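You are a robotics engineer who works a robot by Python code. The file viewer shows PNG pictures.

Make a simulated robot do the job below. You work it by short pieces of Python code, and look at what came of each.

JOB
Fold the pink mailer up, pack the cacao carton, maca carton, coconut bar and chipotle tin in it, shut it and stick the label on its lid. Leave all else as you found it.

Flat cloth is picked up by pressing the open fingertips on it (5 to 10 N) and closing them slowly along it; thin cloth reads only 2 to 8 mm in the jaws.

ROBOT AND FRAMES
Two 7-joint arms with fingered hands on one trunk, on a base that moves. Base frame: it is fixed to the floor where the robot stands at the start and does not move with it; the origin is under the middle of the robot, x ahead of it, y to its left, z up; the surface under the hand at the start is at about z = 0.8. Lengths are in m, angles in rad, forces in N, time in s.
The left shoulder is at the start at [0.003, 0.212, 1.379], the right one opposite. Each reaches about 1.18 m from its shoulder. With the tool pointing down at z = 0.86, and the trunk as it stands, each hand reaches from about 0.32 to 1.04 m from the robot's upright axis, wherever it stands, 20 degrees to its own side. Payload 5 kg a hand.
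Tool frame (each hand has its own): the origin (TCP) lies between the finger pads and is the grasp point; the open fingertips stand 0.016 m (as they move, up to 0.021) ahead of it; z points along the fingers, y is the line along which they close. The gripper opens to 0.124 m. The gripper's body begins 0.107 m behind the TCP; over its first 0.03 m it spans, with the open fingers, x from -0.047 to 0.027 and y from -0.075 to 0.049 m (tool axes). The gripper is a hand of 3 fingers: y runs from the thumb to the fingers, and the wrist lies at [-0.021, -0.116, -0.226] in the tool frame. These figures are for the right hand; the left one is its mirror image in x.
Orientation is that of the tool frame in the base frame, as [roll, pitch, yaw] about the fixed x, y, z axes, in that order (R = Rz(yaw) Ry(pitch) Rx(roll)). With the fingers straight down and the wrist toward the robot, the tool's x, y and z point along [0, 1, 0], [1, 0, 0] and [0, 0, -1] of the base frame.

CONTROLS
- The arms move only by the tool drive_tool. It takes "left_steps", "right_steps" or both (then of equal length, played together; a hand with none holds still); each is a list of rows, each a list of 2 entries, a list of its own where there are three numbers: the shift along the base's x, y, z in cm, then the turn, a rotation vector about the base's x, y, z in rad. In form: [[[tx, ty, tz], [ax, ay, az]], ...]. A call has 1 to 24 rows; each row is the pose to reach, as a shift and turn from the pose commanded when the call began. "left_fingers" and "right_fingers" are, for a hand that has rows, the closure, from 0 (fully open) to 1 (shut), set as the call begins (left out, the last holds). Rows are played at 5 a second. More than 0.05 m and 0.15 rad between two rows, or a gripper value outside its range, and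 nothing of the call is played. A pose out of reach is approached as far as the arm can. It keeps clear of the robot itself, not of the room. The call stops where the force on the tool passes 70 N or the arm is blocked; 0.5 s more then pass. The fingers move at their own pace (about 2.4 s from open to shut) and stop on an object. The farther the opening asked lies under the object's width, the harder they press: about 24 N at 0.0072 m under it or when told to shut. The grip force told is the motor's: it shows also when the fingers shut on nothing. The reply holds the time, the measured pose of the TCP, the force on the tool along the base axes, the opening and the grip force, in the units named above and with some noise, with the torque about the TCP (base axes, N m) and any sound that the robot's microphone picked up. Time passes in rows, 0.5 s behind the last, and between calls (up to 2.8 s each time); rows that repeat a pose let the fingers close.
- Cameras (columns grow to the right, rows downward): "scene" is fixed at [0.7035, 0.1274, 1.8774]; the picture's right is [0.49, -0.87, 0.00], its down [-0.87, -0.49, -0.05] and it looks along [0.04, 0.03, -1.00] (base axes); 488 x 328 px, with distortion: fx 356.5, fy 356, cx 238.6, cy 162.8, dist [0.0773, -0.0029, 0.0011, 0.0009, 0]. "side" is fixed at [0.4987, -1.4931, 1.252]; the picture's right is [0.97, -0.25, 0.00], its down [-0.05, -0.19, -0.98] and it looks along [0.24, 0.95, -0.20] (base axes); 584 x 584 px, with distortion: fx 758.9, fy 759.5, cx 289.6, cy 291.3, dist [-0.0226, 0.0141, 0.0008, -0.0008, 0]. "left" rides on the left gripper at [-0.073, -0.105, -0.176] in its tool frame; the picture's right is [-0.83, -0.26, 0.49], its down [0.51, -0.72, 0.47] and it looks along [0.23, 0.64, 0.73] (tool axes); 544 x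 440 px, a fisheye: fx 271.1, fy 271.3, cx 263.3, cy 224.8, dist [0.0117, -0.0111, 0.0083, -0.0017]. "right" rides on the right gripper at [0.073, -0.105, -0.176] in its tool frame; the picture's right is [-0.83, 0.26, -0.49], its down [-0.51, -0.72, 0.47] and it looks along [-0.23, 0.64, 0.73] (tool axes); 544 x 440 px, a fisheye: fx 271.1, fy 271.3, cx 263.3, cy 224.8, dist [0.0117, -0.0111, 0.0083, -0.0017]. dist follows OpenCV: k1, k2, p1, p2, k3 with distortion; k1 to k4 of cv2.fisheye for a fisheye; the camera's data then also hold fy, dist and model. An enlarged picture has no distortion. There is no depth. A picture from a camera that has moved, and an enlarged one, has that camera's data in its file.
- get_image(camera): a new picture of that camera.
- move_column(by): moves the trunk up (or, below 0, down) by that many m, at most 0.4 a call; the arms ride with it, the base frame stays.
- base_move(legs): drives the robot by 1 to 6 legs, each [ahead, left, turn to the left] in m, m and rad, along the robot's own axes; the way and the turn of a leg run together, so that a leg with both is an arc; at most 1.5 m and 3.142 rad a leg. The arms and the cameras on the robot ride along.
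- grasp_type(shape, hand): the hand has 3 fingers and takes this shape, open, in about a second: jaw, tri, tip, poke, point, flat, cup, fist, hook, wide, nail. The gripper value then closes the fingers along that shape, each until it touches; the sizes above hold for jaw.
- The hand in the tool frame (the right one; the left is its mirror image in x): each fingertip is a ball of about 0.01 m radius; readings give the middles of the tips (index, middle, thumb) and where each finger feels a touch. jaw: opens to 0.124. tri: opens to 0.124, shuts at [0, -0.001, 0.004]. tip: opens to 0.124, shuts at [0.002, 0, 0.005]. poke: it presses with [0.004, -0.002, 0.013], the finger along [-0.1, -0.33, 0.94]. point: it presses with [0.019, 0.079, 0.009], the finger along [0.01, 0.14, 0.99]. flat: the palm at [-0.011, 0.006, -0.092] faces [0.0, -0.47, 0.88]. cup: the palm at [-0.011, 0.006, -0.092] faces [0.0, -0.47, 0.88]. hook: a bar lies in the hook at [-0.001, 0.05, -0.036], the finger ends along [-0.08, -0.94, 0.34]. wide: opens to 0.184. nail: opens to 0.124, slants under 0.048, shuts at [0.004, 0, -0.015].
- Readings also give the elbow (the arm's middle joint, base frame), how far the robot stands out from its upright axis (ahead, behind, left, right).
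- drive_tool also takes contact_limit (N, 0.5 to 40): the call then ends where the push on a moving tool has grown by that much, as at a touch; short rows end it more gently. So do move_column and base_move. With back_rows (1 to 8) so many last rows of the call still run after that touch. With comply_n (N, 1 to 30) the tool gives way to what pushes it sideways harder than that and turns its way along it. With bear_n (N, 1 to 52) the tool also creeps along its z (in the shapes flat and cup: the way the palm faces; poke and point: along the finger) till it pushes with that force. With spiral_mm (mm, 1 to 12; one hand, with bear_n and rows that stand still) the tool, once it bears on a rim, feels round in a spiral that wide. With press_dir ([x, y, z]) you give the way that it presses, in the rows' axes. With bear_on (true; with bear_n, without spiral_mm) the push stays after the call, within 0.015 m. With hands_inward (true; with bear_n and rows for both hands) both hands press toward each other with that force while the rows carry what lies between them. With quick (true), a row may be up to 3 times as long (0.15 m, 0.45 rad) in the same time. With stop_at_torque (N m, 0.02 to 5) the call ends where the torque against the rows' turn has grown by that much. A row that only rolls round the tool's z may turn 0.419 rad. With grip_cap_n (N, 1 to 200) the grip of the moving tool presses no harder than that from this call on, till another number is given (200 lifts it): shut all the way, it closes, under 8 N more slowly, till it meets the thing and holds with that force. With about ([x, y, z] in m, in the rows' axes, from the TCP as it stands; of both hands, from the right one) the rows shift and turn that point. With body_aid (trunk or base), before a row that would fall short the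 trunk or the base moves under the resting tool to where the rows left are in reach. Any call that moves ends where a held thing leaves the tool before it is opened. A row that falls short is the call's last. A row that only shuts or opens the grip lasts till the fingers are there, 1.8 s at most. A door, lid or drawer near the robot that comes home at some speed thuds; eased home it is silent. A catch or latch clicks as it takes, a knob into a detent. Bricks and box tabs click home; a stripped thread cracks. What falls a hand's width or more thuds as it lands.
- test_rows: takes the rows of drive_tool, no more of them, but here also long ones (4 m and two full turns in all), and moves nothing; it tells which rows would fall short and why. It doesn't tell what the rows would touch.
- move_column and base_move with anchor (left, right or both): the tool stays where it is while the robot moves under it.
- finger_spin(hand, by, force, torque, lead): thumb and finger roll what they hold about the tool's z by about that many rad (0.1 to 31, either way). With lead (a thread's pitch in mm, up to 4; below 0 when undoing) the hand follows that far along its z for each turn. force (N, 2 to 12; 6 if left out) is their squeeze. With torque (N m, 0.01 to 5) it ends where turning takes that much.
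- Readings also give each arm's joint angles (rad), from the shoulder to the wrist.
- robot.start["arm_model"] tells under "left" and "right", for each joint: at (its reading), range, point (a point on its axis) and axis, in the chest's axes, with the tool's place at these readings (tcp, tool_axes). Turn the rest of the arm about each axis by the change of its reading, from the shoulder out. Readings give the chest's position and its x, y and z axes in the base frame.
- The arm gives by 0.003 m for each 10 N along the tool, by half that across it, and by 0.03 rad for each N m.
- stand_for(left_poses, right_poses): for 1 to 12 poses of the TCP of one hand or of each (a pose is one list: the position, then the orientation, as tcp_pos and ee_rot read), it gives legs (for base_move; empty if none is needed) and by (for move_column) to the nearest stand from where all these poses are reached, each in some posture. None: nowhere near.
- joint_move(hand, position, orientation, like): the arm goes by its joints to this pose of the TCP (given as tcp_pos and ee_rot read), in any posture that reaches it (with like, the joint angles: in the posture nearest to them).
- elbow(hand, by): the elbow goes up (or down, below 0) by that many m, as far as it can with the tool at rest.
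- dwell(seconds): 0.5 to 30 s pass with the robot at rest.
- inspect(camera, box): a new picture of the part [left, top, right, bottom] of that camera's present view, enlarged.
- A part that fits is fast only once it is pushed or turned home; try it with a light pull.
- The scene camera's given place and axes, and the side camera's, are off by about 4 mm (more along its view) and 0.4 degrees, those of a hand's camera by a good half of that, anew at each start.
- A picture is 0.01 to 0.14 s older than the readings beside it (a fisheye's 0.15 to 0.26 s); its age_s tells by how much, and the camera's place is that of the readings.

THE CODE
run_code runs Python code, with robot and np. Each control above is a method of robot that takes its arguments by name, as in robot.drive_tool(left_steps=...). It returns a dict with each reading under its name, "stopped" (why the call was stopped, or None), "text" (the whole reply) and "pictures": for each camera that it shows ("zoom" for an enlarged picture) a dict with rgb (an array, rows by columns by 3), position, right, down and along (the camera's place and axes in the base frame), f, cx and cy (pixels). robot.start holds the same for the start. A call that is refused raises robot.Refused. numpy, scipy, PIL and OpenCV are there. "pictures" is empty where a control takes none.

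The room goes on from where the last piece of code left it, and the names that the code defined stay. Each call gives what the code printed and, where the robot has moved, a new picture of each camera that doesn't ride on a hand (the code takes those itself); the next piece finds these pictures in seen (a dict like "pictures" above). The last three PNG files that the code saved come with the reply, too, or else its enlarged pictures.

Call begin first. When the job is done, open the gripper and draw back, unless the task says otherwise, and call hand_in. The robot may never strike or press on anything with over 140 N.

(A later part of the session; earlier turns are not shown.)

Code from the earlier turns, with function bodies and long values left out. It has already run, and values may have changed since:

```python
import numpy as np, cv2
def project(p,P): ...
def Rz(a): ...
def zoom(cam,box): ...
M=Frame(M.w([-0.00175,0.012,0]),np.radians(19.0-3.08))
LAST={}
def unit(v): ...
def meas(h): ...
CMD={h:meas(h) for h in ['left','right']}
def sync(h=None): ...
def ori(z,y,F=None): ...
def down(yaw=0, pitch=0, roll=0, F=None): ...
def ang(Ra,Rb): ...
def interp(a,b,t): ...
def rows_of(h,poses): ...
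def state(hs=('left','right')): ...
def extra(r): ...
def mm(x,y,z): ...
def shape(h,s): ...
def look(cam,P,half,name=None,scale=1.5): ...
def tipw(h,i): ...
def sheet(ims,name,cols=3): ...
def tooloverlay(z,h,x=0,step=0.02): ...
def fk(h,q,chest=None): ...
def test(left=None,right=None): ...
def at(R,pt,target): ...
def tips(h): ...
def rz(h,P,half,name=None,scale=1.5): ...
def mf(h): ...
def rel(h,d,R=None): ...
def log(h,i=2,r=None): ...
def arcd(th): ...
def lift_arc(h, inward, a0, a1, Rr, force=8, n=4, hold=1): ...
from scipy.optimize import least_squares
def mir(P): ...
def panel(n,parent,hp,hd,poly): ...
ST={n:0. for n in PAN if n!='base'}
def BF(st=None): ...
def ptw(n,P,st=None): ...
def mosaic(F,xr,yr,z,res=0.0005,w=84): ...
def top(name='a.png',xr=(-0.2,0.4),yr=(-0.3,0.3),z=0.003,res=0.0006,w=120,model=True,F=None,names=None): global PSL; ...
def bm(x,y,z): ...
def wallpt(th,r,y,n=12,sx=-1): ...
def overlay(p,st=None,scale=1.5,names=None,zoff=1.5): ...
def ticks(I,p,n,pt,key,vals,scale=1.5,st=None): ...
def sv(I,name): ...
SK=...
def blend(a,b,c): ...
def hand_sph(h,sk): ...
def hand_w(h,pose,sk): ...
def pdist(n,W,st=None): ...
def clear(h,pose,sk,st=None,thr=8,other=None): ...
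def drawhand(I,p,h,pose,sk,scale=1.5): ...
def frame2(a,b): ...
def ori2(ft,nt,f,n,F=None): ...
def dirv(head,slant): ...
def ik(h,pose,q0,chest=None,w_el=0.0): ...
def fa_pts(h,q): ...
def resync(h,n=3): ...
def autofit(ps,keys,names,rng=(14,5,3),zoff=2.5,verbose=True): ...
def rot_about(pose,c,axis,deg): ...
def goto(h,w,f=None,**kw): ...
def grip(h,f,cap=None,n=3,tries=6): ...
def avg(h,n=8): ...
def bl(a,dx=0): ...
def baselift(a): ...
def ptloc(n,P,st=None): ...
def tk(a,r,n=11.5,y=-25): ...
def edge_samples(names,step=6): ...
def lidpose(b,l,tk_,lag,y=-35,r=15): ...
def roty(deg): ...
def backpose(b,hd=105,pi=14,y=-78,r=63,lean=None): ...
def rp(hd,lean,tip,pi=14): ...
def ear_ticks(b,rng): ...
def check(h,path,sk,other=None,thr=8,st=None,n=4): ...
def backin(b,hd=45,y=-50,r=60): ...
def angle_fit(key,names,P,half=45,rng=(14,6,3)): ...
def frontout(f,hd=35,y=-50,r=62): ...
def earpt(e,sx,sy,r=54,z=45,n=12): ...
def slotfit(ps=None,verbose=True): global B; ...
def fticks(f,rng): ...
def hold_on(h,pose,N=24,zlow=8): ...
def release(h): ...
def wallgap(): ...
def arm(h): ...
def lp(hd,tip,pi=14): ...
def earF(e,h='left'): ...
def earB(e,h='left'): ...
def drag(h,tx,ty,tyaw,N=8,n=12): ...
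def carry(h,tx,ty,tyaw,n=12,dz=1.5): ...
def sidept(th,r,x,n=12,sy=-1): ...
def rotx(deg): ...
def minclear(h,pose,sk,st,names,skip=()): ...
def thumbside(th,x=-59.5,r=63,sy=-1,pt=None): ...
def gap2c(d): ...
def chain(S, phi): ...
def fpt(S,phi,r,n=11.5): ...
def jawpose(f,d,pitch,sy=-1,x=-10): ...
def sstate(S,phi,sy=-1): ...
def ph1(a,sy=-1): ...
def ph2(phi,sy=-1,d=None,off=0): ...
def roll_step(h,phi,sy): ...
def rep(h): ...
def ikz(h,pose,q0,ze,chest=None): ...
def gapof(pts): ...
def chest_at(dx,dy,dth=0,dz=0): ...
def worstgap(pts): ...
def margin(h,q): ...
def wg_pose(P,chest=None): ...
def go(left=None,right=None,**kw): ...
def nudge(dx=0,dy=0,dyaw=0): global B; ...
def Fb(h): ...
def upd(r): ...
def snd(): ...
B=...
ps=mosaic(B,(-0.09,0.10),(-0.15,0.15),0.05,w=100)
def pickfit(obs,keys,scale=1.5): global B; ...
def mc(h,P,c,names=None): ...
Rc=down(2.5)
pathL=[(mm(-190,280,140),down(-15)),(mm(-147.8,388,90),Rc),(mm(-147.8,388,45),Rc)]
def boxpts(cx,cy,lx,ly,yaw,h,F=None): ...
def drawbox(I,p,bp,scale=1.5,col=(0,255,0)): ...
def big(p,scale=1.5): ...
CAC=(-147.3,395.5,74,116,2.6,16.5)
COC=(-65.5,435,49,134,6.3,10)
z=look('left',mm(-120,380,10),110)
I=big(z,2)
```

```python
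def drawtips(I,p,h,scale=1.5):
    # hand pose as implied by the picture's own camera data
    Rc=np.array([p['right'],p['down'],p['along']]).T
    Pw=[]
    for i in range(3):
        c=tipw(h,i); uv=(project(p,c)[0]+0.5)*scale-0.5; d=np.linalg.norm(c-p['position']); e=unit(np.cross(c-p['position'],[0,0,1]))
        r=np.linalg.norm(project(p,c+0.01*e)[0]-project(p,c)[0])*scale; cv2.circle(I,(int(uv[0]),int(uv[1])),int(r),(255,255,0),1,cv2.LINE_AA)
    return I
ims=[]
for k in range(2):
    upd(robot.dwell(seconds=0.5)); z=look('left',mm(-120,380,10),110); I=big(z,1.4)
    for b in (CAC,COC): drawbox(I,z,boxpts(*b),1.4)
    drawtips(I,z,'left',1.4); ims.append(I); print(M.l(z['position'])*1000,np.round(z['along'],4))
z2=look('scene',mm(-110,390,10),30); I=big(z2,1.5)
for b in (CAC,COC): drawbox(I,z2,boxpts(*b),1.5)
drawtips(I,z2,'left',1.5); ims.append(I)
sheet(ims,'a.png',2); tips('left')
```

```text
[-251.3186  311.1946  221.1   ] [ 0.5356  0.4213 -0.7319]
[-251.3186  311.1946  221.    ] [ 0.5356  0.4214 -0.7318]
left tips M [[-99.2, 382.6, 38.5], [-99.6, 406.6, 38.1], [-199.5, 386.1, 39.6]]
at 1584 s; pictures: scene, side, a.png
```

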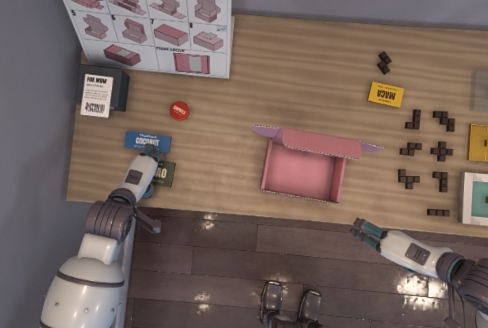

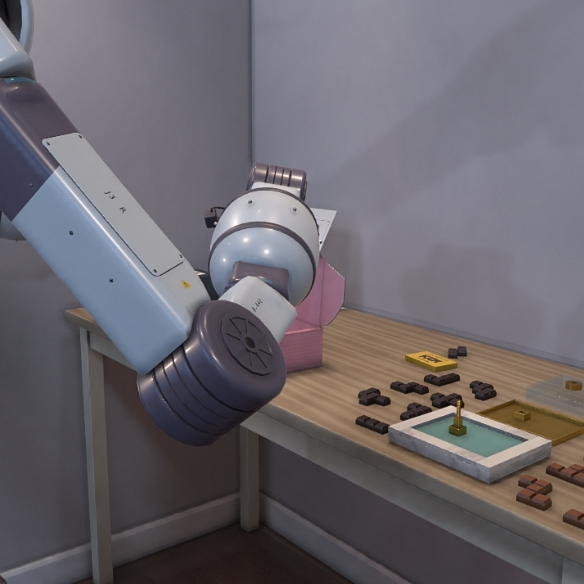

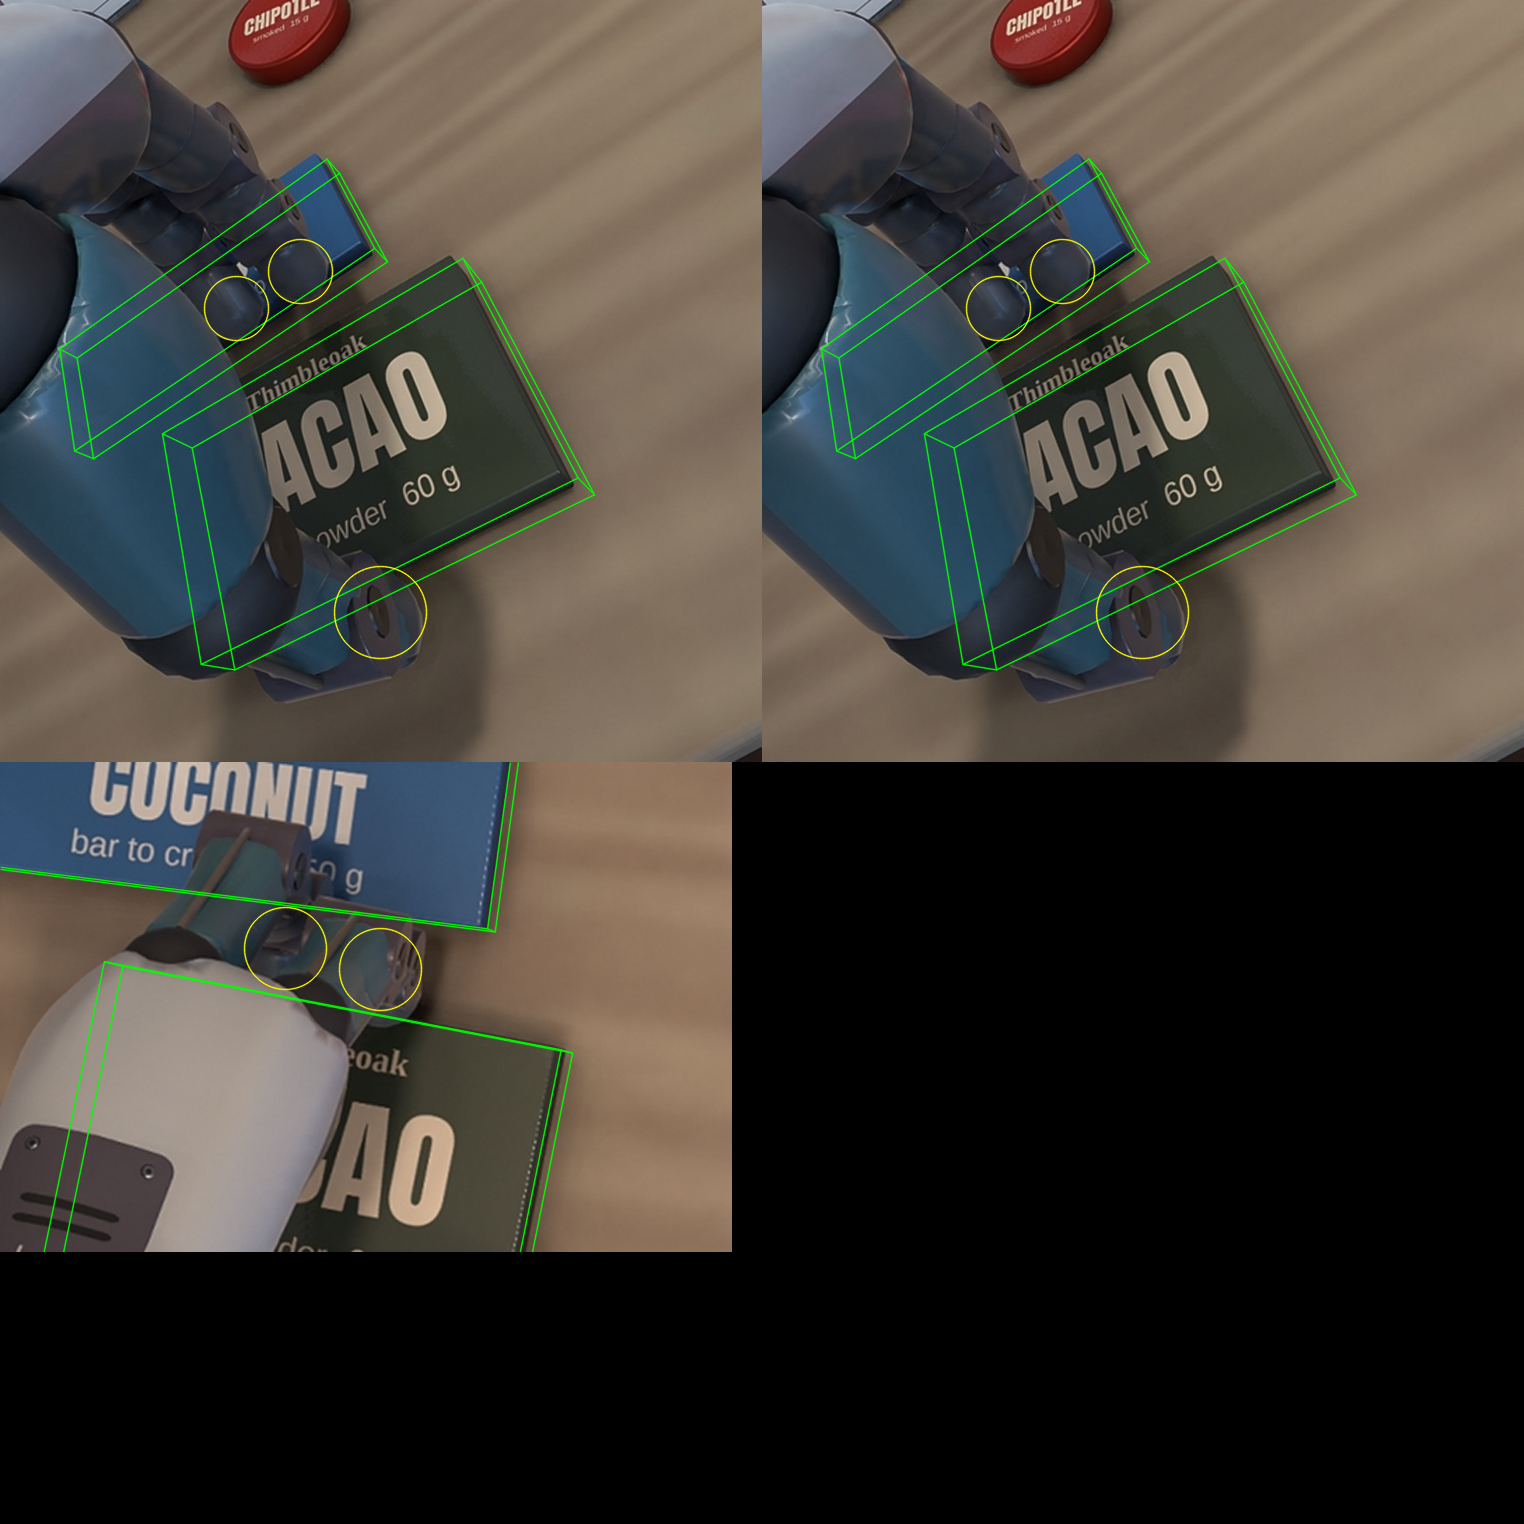

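```python
def lower(h,dz,N=3,step=0.003):
    r=go(**{h:(CMD[h][0]+[0,0,-dz/1000],None)},step=step,contact_limit=N,verbose=False)
    print('touch' if r['stopped'] else 'no touch','tips z',[round((tipw(h,i)[2]-0.8)*1000,1) for i in range(3)],'F',mf(h).round(1),LAST.get(h+'_touch')); return r
resync('left')
goto('left',(mm(-146.3,391,34),Rc)); tips('left')
lower('left',24); tips('left')
z=look('left',mm(-120,380,10),110); I=big(z,1.4); sv(I,'a.png')
```

```text
left tips M [[-95.4, 386.1, 29.4], [-95.7, 410.1, 29.0], [-195.6, 389.6, 29.3]]
touch tips z [np.float64(11.1), np.float64(10.7), np.float64(11.0)] F [-0.4  0.   0.2] None
left tips M [[-94.6, 386.9, 11.1], [-95.0, 410.8, 10.7], [-194.9, 390.3, 11.0]]
at 1590 s; pictures: scene, side, a.png
```

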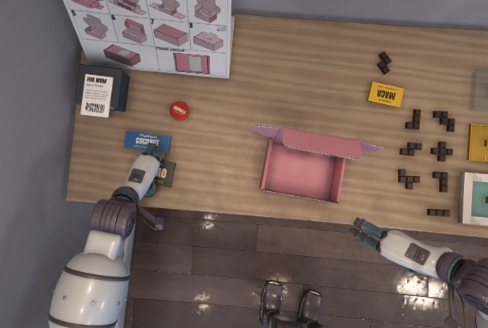

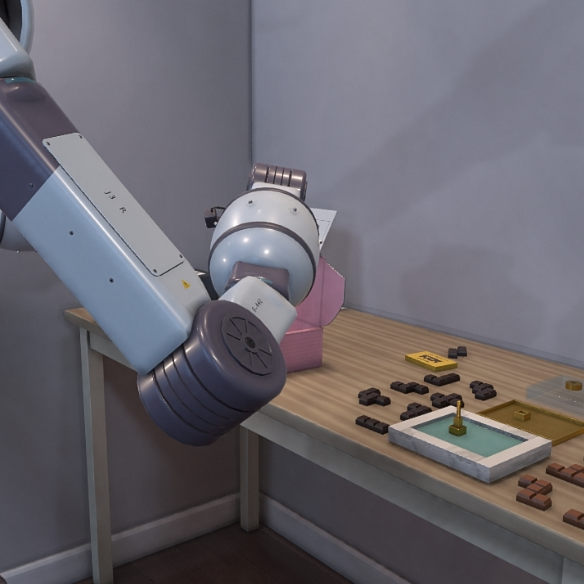

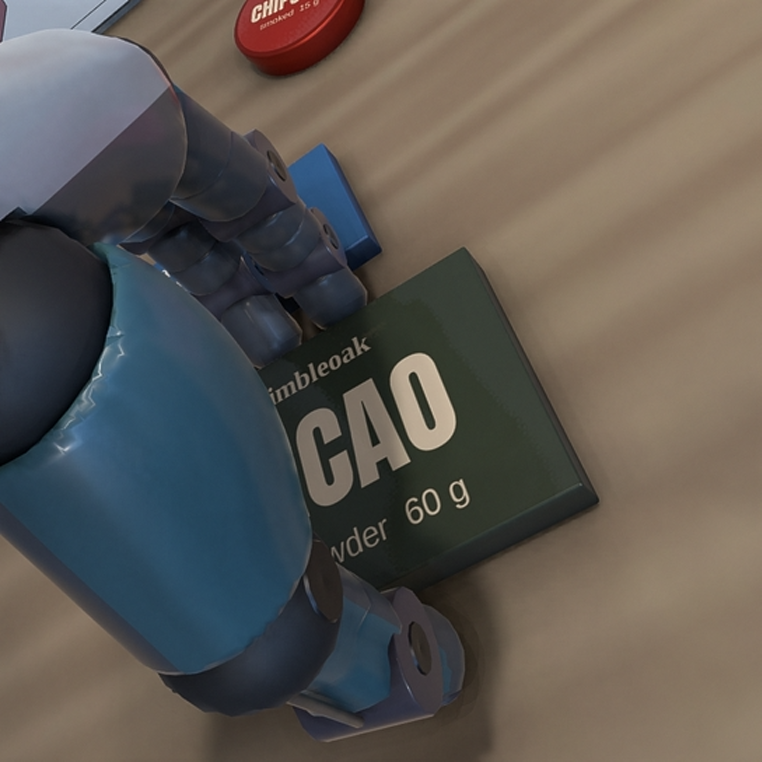

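```python
grip('left',0.6,cap=12)
resync('left'); ZC=CMD['left'][0][2]-0.8; print('z',ZC)
go(left=rel('left',[0,0,30]),step=0.006,hold=2,verbose=False); rep('left'); print(LAST.get('left_touch'))
z=look('left',CMD['left'][0],110); z2=look('scene',CMD['left'][0],35); sheet([big(z,1.3),big(z2,1.5)],'a.png',2)
```

```text
left grip 0.0686 12.0 [[-0.008, 0.0424, 0.0054], [0.0155, 0.0428, 0.0043], [-0.0004, -0.0467, 0.0046]] [[-0.0091, 0.0358, 0.0049], [0.0161, 0.0364, 0.0051], [-0.0002, -0.0381, 0.0046]]
z 0.03149999999999997
0.0686 12.3 F [-0.1 -0.2 -0.4] T [-0.04 -0.03 -0.03] [[-19.9, 413.0, 55.7], [-108.8, 423.1, 54.6]]
[[-0.009, 0.0365, 0.0046], [0.0163, 0.0356, 0.0047], [-0.0005, -0.0383, 0.0042]]
at 1596 s; pictures: scene, side, a.png
```

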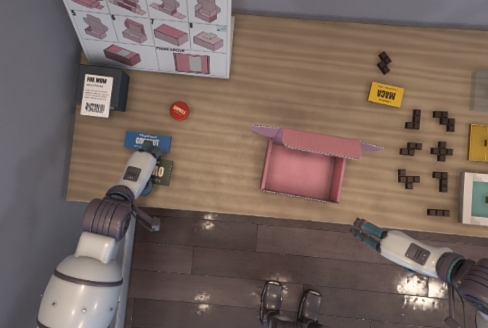

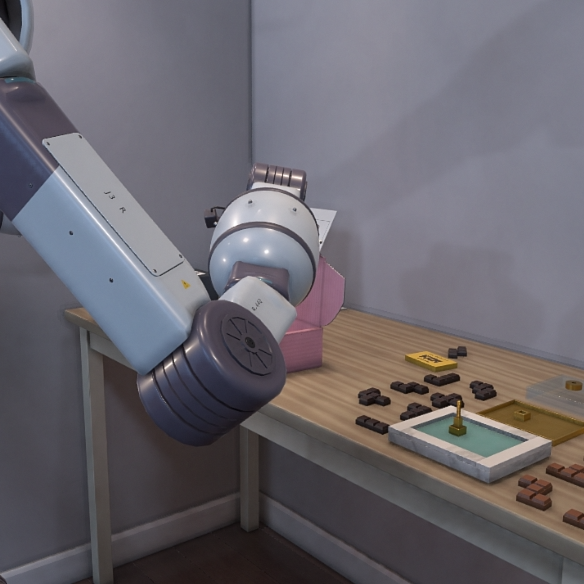

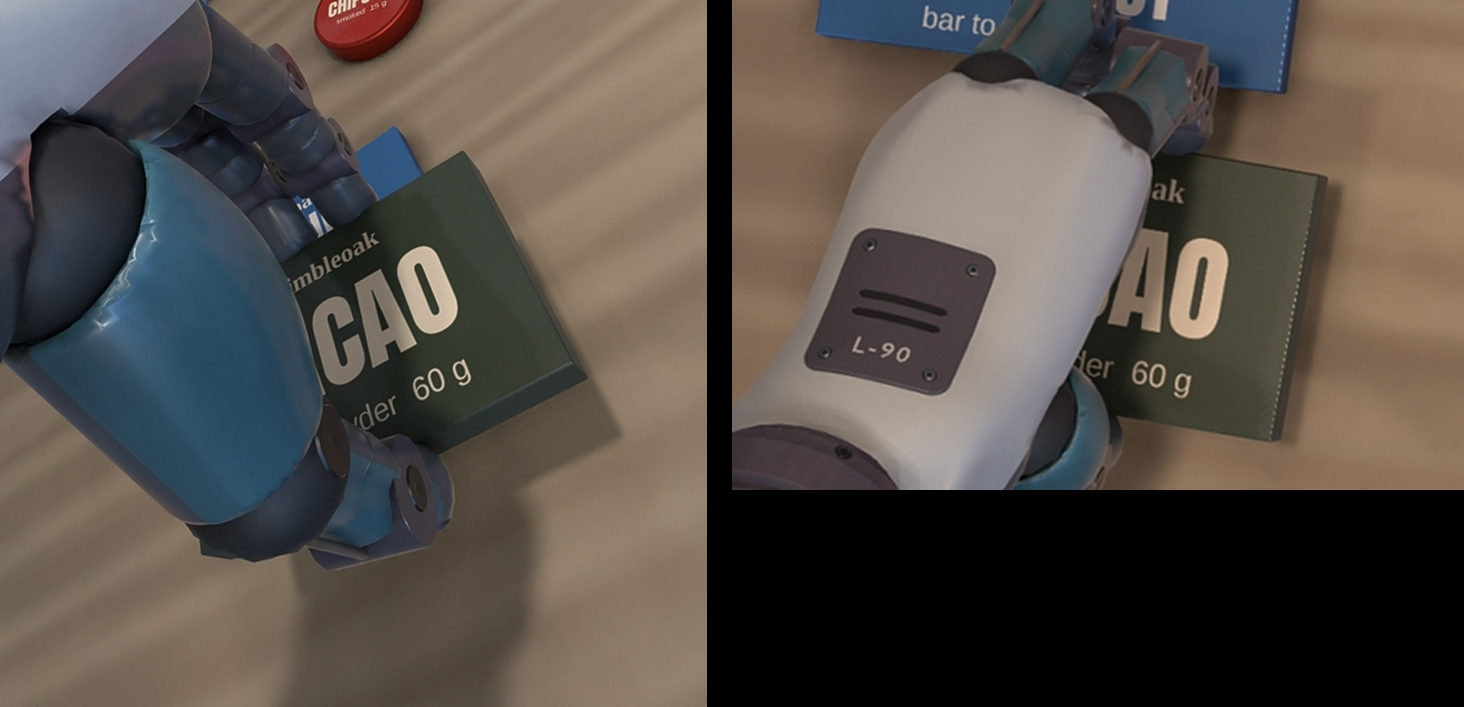

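```python
HIST=[]
_upd0=upd
def upd(r):
    _upd0(r)
    if 'chest position' in r: HIST.append((r['time_s'],np.array(r['chest position']),np.array(r['chest axes']),np.array(r['left_tcp_pos']),np.array(r['right_tcp_pos'])))
    return r
def hist(n=10):
    for t,c,A,l,r_ in HIST[-n:]: print(t,(c*1000).round(1),'bow',np.degrees(np.arcsin(-A[0,2])).round(2),'L',(M.l(l)*1000).round(1),'R',(M.l(r_)*1000).round(1))
resync('left'); Rb=down(0,0,F=B)
pathL=[(mm(-146,390,125),Rc),(bm(-40,160,125),Rb),(bm(-5,-7,122),Rb)]
print([np.round(wg_pose(P),2).tolist() for P in pathL]); check('left',pathL,blend('jaw0','jaw1',0.44),other=('right',CMD['right'],'jaw0'),thr=12)
go(left=pathL,step=0.025); goto('left',(bm(0,-7,104),Rb))
hist()
z=look('left',CMD['left'][0],150); z2=look('scene',CMD['left'][0],60); z3=look('right',CMD['left'][0],100); sheet([overlay(z,scale=1.3),overlay(z2,scale=1.5),overlay(z3,scale=1.3)],'a.png',2)
```

```text
[[79.39, 0.65], [125.6, 0.55], [218.68, 0.56]]
clear: [[], [], []]
  > left_touch: [[-0.0078, 0.0363, 0.0046], [0.0147, 0.0361, 0.0047], [-0.001, -0.0381, 0.0041]]
  > stops so far: 2
left M [-51.2 -32.8 125.7] err [-0.3  0.2  3.7] 0.005 F [0.1 0.7 0.6] w 0.0681 g 11.8 q [ 0.44  0.6  -0.46  1.99  0.32 -1.44  0.67]
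1596.5 [ 252.5 -415.7 1383.1] bow 6.08 L [-137.9  391.2   60.1] R [-184.6 -245.7  143. ]
1597.0 [ 252.5 -415.7 1383.1] bow 6.08 L [-137.9  391.2   60.1] R [-184.6 -245.7  143. ]
1597.5 [ 252.5 -415.7 1383.1] bow 6.08 L [-137.9  391.2   60.1] R [-184.6 -245.7  143. ]
1602.2 [ 252.6 -416.1 1383.1] bow 6.07 L [-51.2 -32.8 125.7] R [-184.5 -245.9  143.2]
1602.9 [ 252.7 -415.5 1383.2] bow 6.07 L [-46.7 -32.5 106.5] R [-184.7 -245.   142.7]
1603.4 [ 252.6 -415.7 1383.1] bow 6.08 L [-47.1 -32.6 106.2] R [-185.  -245.   142.2]
1603.9 [ 252.6 -415.8 1383.1] bow 6.08 L [-47.2 -32.6 106.3] R [-185.  -245.   142.3]
1604.5 [ 252.6 -415.7 1383.1] bow 6.08 L [-44.3 -31.7 104. ] R [-185.  -245.   142.3]
at 1604 s; pictures: scene, side, a.png
```

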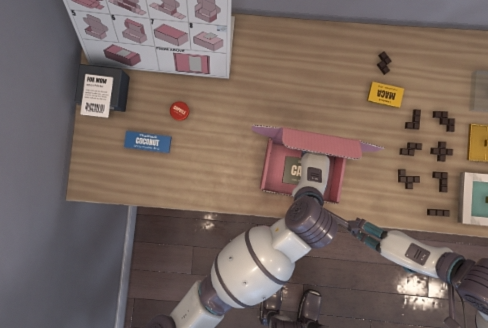

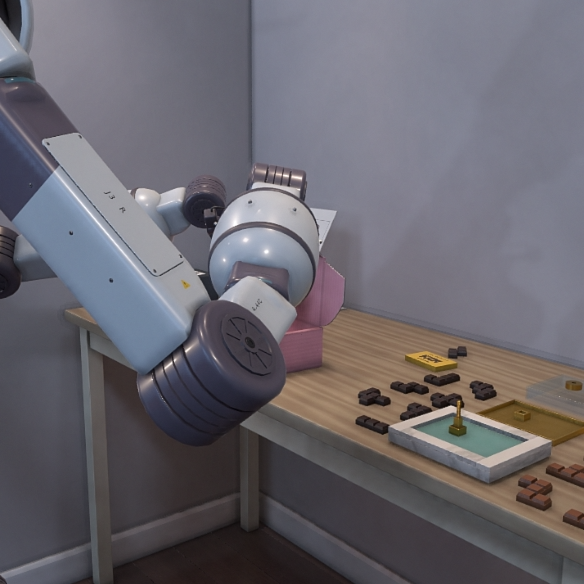

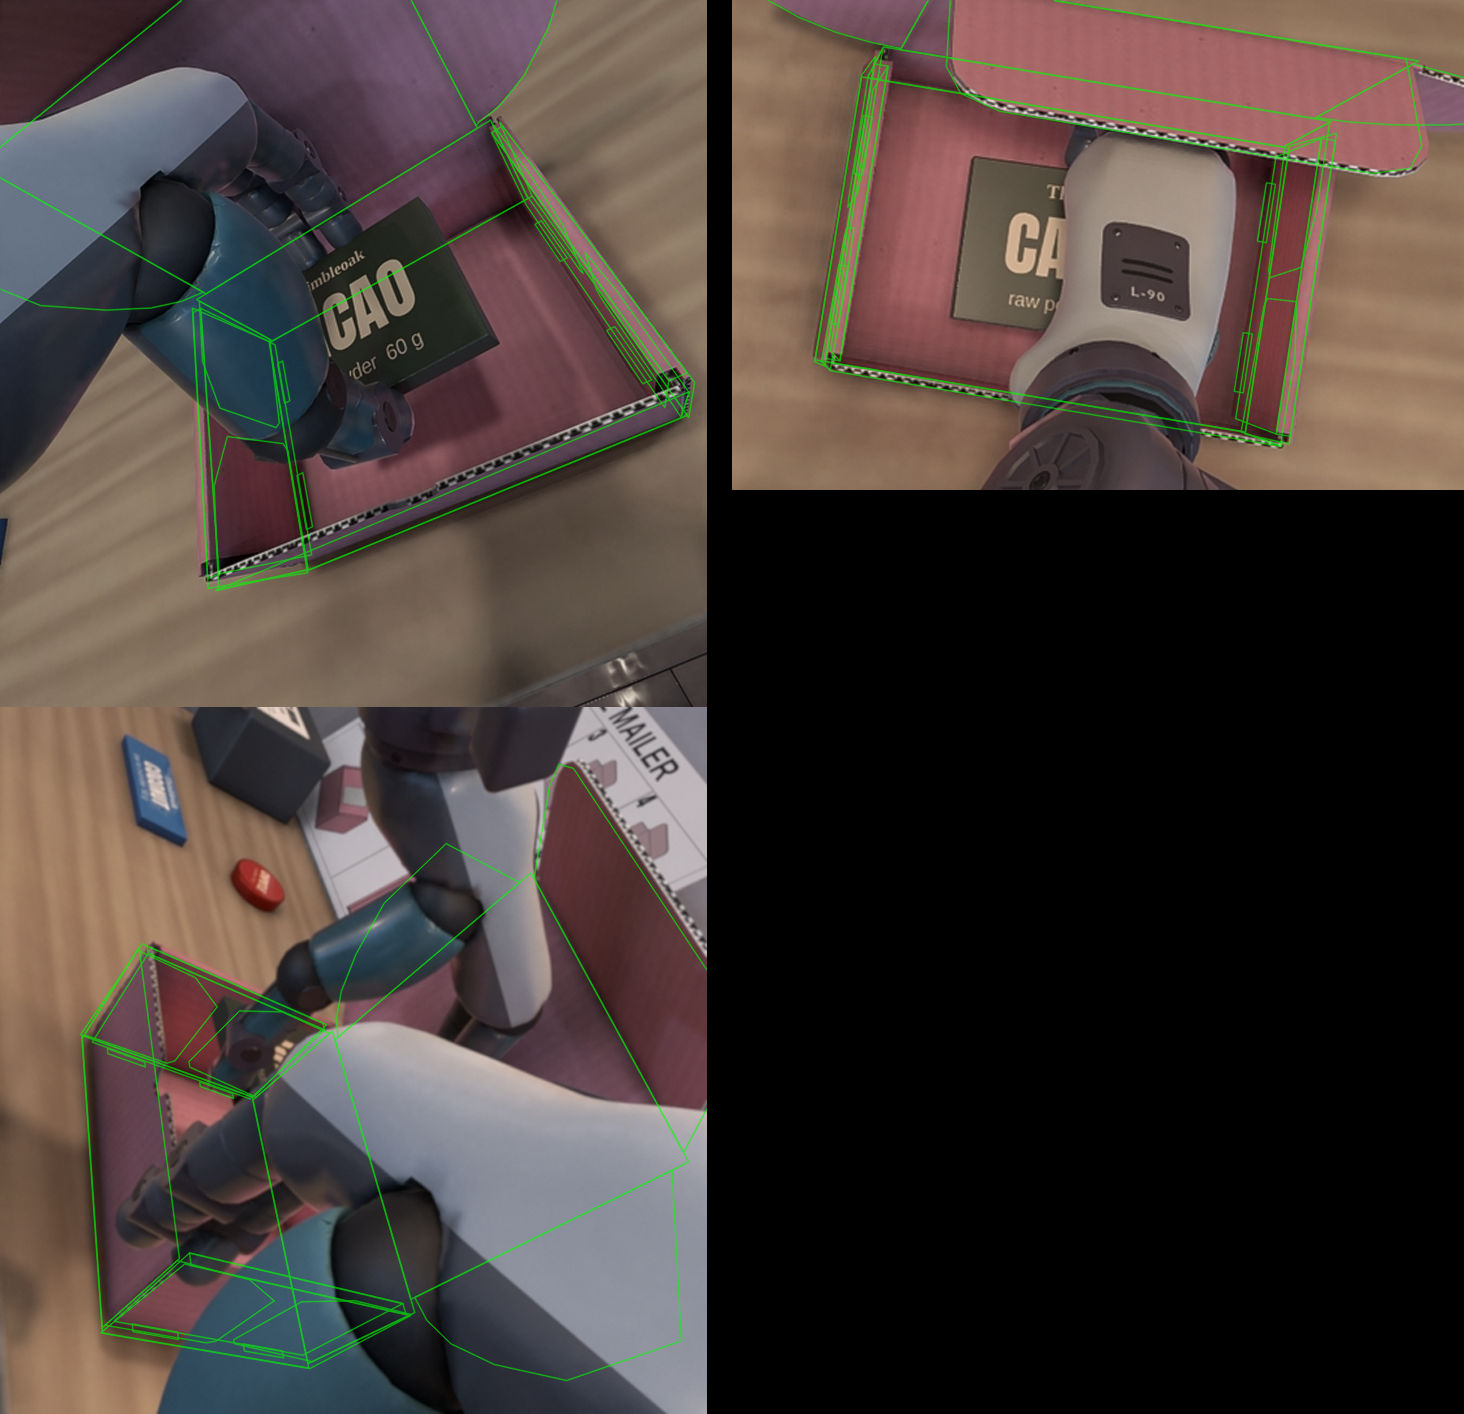

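```python
r=lower('left',72,N=3,step=0.005); print((B.l(meas('left')[0])*1000).round(1))
if not r['stopped']:
    resync('left'); r=lower('left',22,N=2.5,step=0.002); print((B.l(meas('left')[0])*1000).round(1))
zz=(meas('left')[0][2]-0.8)*1000
if zz<24:
    grip('left',0.37); resync('left'); print((B.l(CMD['left'][0])*1000).round(1))
    go(left=(bm(-1,-7,112),Rb),step=0.012,verbose=False); rep('left')
hist(14)
z=look('left',bm(0,0,20),150); z2=look('scene',bm(0,0,20),60); sheet([overlay(z,scale=1.3),overlay(z2,scale=1.5)],'a.png',2)
```

```text
no touch tips z [np.float64(28.0), np.float64(28.7), np.float64(28.7)] F [-0.2  0.5 -0.2] [[-0.0089, 0.0359, 0.0056], [0.0147, 0.0363, 0.0046], [0.0, -0.0382, 0.0037]]
[ 1.2 -7.6 33.1]
touch tips z [np.float64(15.0), np.float64(15.9), np.float64(16.7)] F [ 0.  -0.2 -0.1] [[-0.0083, 0.0356, 0.0054], [0.0148, 0.0352, 0.0046], [-0.0005, -0.0376, 0.0038]]
[ 1.6 -6.4 20.3]
left grip 0.0783 0.1 [[-0.008, 0.0485, 0.0054], [0.0165, 0.0495, 0.0051], [0.0004, -0.0503, 0.0047]] [None, [0.0152, 0.083, -0.0443], [-0.0002, -0.0675, -0.0208]]
[ 2.  -6.2 20.4]
0.0783 0.0 F [0.1 0.1 0. ] T [-0.04  0.01  0.  ] [[50.0, -16.3, 115.1], [-48.9, -9.1, 116.6]]
1604.5 [ 252.6 -415.7 1383.1] bow 6.08 L [-44.3 -31.7 104. ] R [-185.  -245.   142.3]
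1607.9 [ 253.8 -415.8 1382.6] bow 6.2 L [-44.8 -33.2  33.1] R [-185.2 -245.1  142.3]
1608.4 [ 253.8 -415.7 1382.6] bow 6.2 L [-44.9 -33.2  33.1] R [-185.1 -245.   142.3]
1608.9 [ 253.8 -415.7 1382.6] bow 6.2 L [-44.9 -33.2  33.1] R [-185.1 -245.   142.3]
1609.4 [ 253.8 -415.7 1382.6] bow 6.2 L [-44.9 -33.2  33.1] R [-185.1 -245.   142.3]
1611.6 [ 253.7 -415.8 1382.6] bow 6.21 L [-44.4 -31.9  20.3] R [-185.3 -245.2  142.3]
1613.5 [ 253.7 -415.7 1382.6] bow 6.2 L [-44.3 -31.9  20.2] R [-185.3 -245.1  142.3]
1614.7 [ 253.7 -415.8 1382.6] bow 6.2 L [-44.4 -31.8  20.2] R [-185.3 -245.1  142.3]
1616.1 [ 253.7 -415.8 1382.6] bow 6.19 L [-44.1 -32.   20.4] R [-185.2 -245.1  142.4]
1617.4 [ 253.8 -415.7 1382.6] bow 6.19 L [-43.9 -31.7  20.4] R [-185.1 -245.   142.3]
1617.9 [ 253.7 -415.7 1382.6] bow 6.2 L [-44.  -31.7  20.4] R [-185.2 -245.   142.3]
1618.4 [ 253.7 -415.7 1382.6] bow 6.2 L [-44.  -31.7  20.4] R [-185.1 -245.   142.3]
1618.9 [ 253.7 -415.7 1382.6] bow 6.19 L [-44.  -31.7  20.4] R [-185.1 -245.   142.4]
1621.1 [ 253.8 -415.8 1382.6] bow 6.2 L [-44.4 -33.9 120.3] R [-185.2 -245.1  142.2]
at 1621 s; pictures: scene, side, a.png
```

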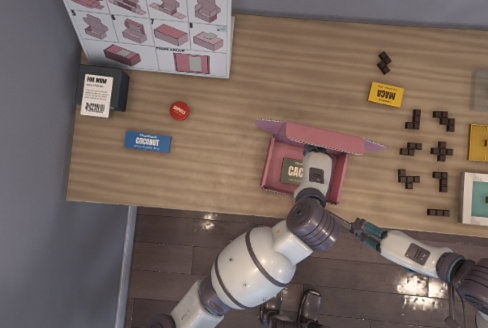

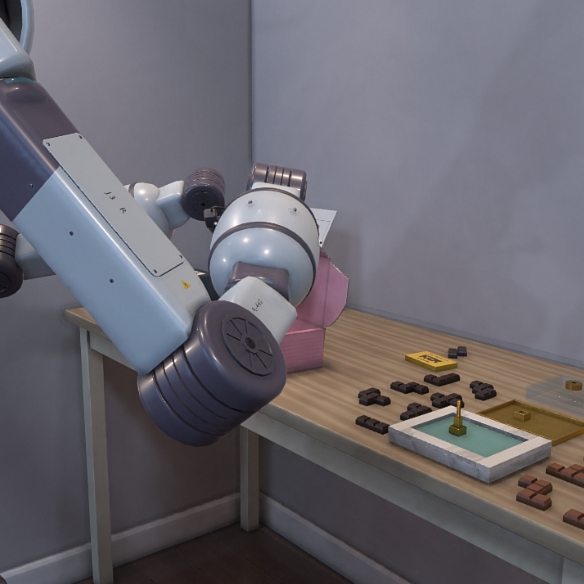

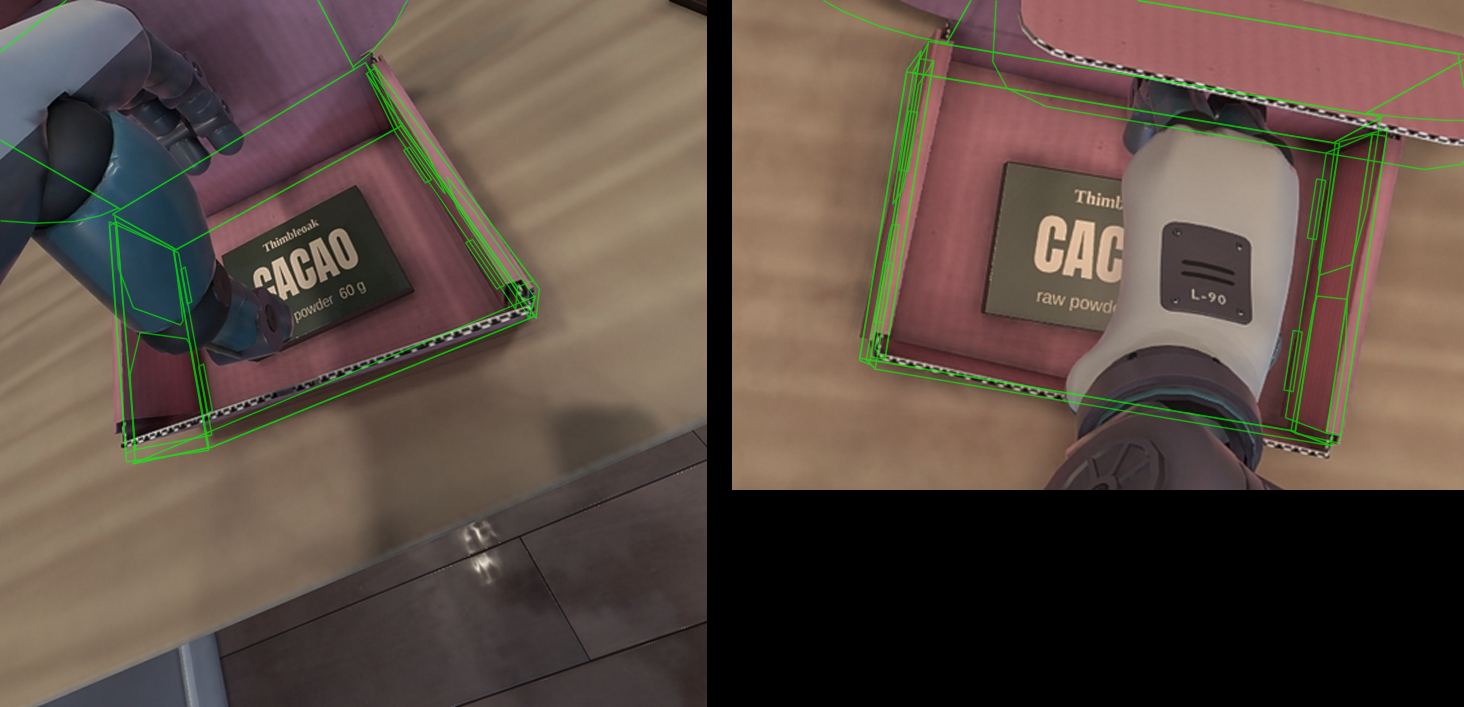

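```python
resync('left')
pathL=[(bm(-30,60,135),Rb),(mm(-130,260,130),down(0))]
check('left',pathL,'jaw0',thr=12); go(left=pathL,step=0.025)
zs=look('scene',bm(20,0,80),80)
sv(overlay(zs,scale=2.5),'a.png')
zr=look('right',bm(20,0,100),130); zl=look('left',bm(20,0,100),130); sheet([overlay(zr),overlay(zl)],'b.png',2)
```

```text
clear: [[['lid:m3 4']], []]
  > stops so far: 2
left M [-133.7  261.2  120.6] err [-3.7  1.2 -9.4] 0.005 F [ 0.5 -0.4  0.1] w 0.0783 g 0.0 q [-0.06  1.08  0.02  1.92  0.85 -0.97  0.36]
at 1627 s; pictures: scene, side, a.png, b.png
```

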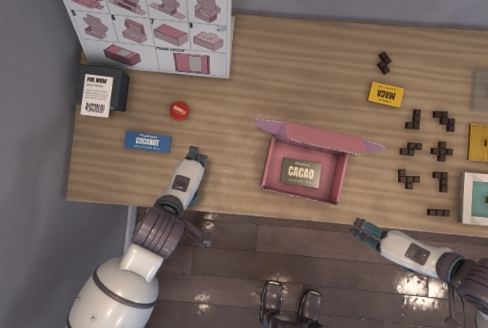

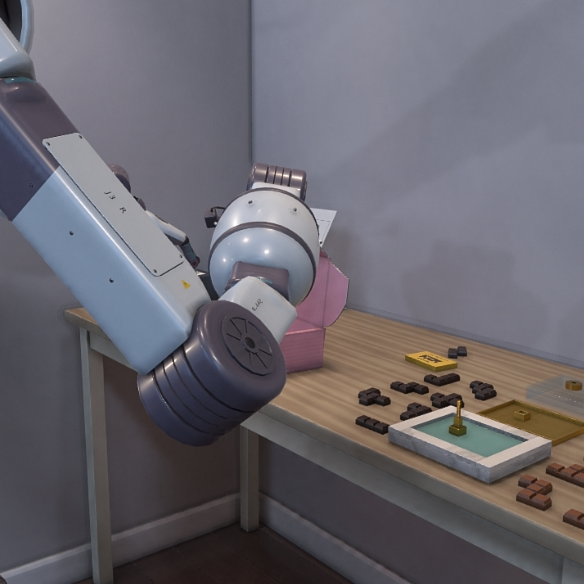

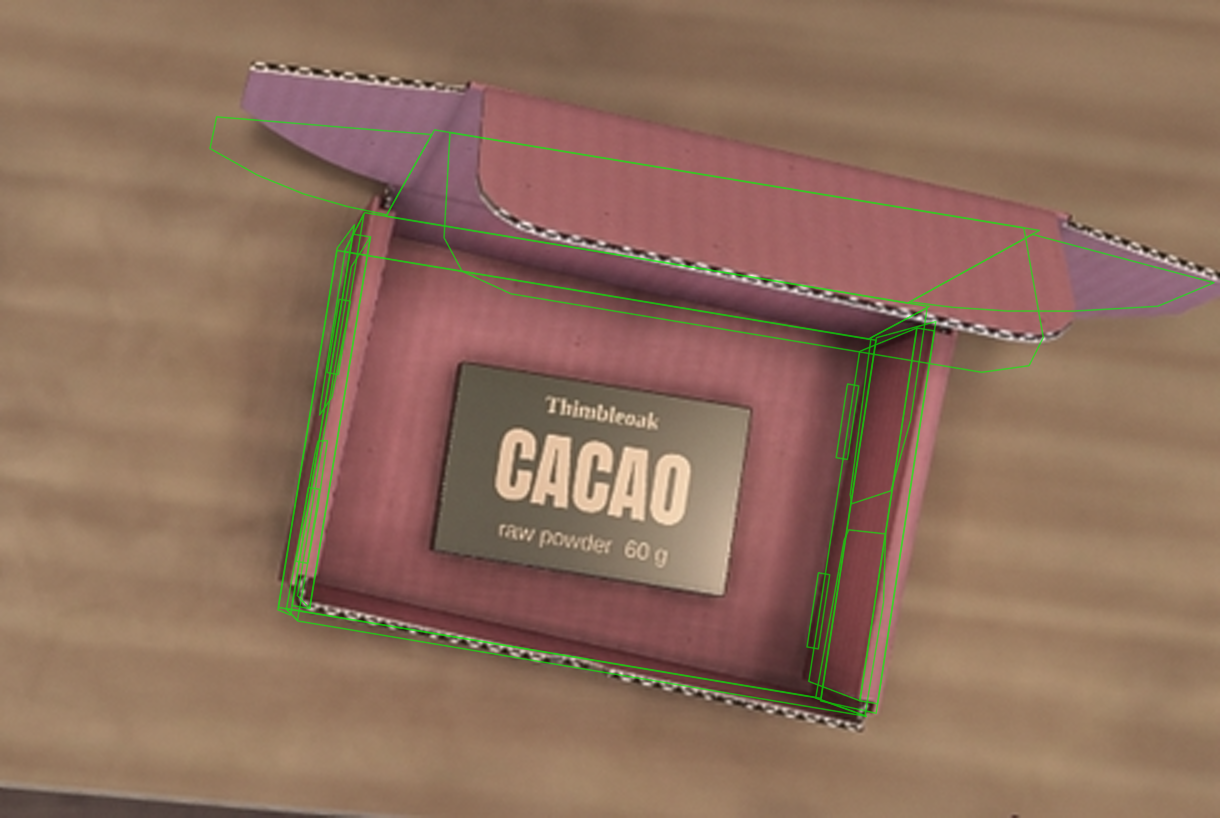

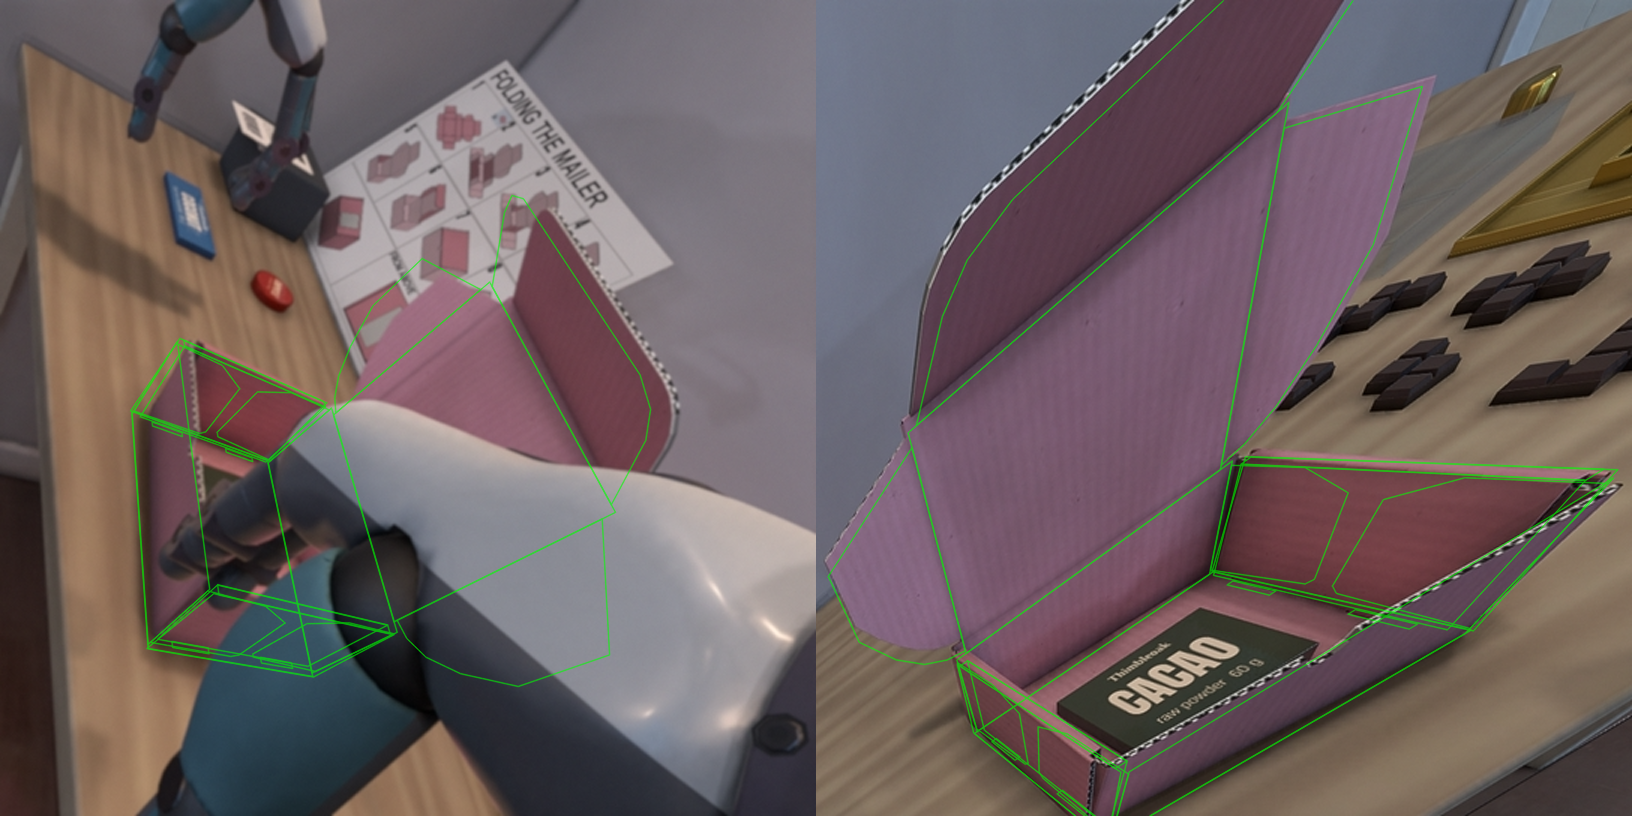

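```python
pickfit([(zs,'F',(-149,105,1.5),(299,602)),(zs,'F',(-149,-105,1.5),(862,728)),(zs,'B',(149.5,105,1.5),(385,186)),(zs,'lid',(288.5,97,1.5),(470,84)),(zs,'lid',(288.5,-97,1.5),(1071,217)),(zs,'SR',(-72.5,-186.5,1.5),(872,711)),(zs,'base',(-72.5,109,1.5),(280,579))],['x','y','yaw','F','B','lid'],scale=2.5)
sv(overlay(zs,scale=2.0),'b.png')
SK['jaw0']['m']=[(-16,72,-44),(-16,74,-16),(-16,72,5)]; SK['jaw1']['m']=[(-16,58,-40),(-16,30,-12),(-16,8,4)]
SK['jaw0']['t']=[(2,-60,-62),(0,-72,-22),(0,-72,2)]; SK['jaw1']['t']=[(2,-40,-60),(0,-24,-20),(0,-10,4)]
MAC=(237.5,-220.5,57,94,0,11)
resync('right'); Rm=down(0)
pathR=[(mm(-130,-330,150),down(30)),(mm(60,-340,150),down(10)),(mm(230,-310,130),Rm),(mm(237,-221,90),Rm),(mm(237,-221,45),Rm)]
test(right=pathR); check('right',pathR,'jaw0',thr=40)
q=np.array(LAST['right_joint angles'])
def armclear(h,pts,names=None):
    E,W=pts[3],pts[5]; t=np.linspace(0,1,20); C=E+(W-E)*t[:,None]; r=np.interp(t,[0,0.3,0.55,0.75,1],[75,65,85,80,58])
    return {n:round(float((pdist(n,C)[0]-r).min())) for n in (names or ['lid','tuck','dL','dR'])},round(float(((C[:,2]-0.8)*1000-r).min()))
for P in pathR:
    for ze in (1.05,1.15):
        q1,e,a,pts=ikz('right',P,q,ze); print(ze,q1.round(2),round(e),armclear('right',pts),(M.l(pts[3])*1000).round())
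    q=q1
print(LAST['right_elbow'])
```

```text
{'x': -40.1, 'y': -28.7, 'yaw': 0.9, 'F': 84.2, 'B': 86.2, 'lid': -3.2} [-0.2 -0.1 -0.3 -0.   1.9  0.4 -0.4 -0.1 -1.4 -0.2  0.9  0.3 -0.3 -0.2]
every row is in reach
right fingertips at the last pose, as now bent (base frame): [[1.213, -0.099, 0.849], [1.219, -0.123, 0.848], [1.077, -0.147, 0.851]]
clear: [[], [], [], [], [['table:m3 53'], ['table:m3 42'], ['table:m3 31']]]
1.05 [ 0.59  0.68 -0.76  2.14  0.59 -1.33  0.46] 0 ({'lid': 365, 'tuck': 328, 'dL': 512, 'dR': 334}, 175) [-473. -748.  250.]
1.15 [ 0.9   0.84 -1.15  2.14  0.65 -1.16  0.71] 0 ({'lid': 365, 'tuck': 328, 'dL': 512, 'dR': 334}, 275) [-421. -800.  350.]
1.05 [ 0.77  0.44 -0.7   1.69  0.44 -1.36  0.54] 0 ({'lid': 260, 'tuck': 236, 'dL': 431, 'dR': 226}, 175) [-381. -648.  250.]
1.15 [ 1.04  0.62 -1.12  1.69  0.61 -1.2   0.82] 0 ({'lid': 260, 'tuck': 236, 'dL': 431, 'dR': 226}, 275) [-339. -716.  350.]
1.05 [ 0.9  -0.12 -0.12  1.04 -0.11 -1.2   0.18] 0 ({'lid': 177, 'tuck': 163, 'dL': 358, 'dR': 140}, 197) [-315. -405.  272.]
1.15 [ 1.12  0.26 -0.97  1.04  0.5  -1.11  0.68] 0 ({'lid': 196, 'tuck': 193, 'dL': 371, 'dR': 165}, 269) [-267. -558.  350.]
1.05 [ 0.95 -0.2  -0.18  0.84 -0.19 -1.07  0.31] 0 ({'lid': 93, 'tuck': 81, 'dL': 273, 'dR': 68}, 221) [-306. -362.  296.]
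1.15 [ 1.13  0.08 -0.99  0.83  0.42 -1.03  0.72] 0 ({'lid': 106, 'tuck': 104, 'dL': 277, 'dR': 85}, 244) [-257. -471.  350.]
1.05 [ 0.95 -0.2  -0.18  0.73 -0.2  -0.97  0.33] 0 ({'lid': 75, 'tuck': 72, 'dL': 263, 'dR': 38}, 197) [-306. -362.  296.]
1.15 [ 1.14  0.05 -1.08  0.73  0.46 -0.93  0.76] 0 ({'lid': 85, 'tuck': 89, 'dL': 266, 'dR': 52}, 211) [-257. -459.  350.]
[0.6076, -0.7634, 1.0188]
at 1628 s; pictures: scene, side, b.png
```

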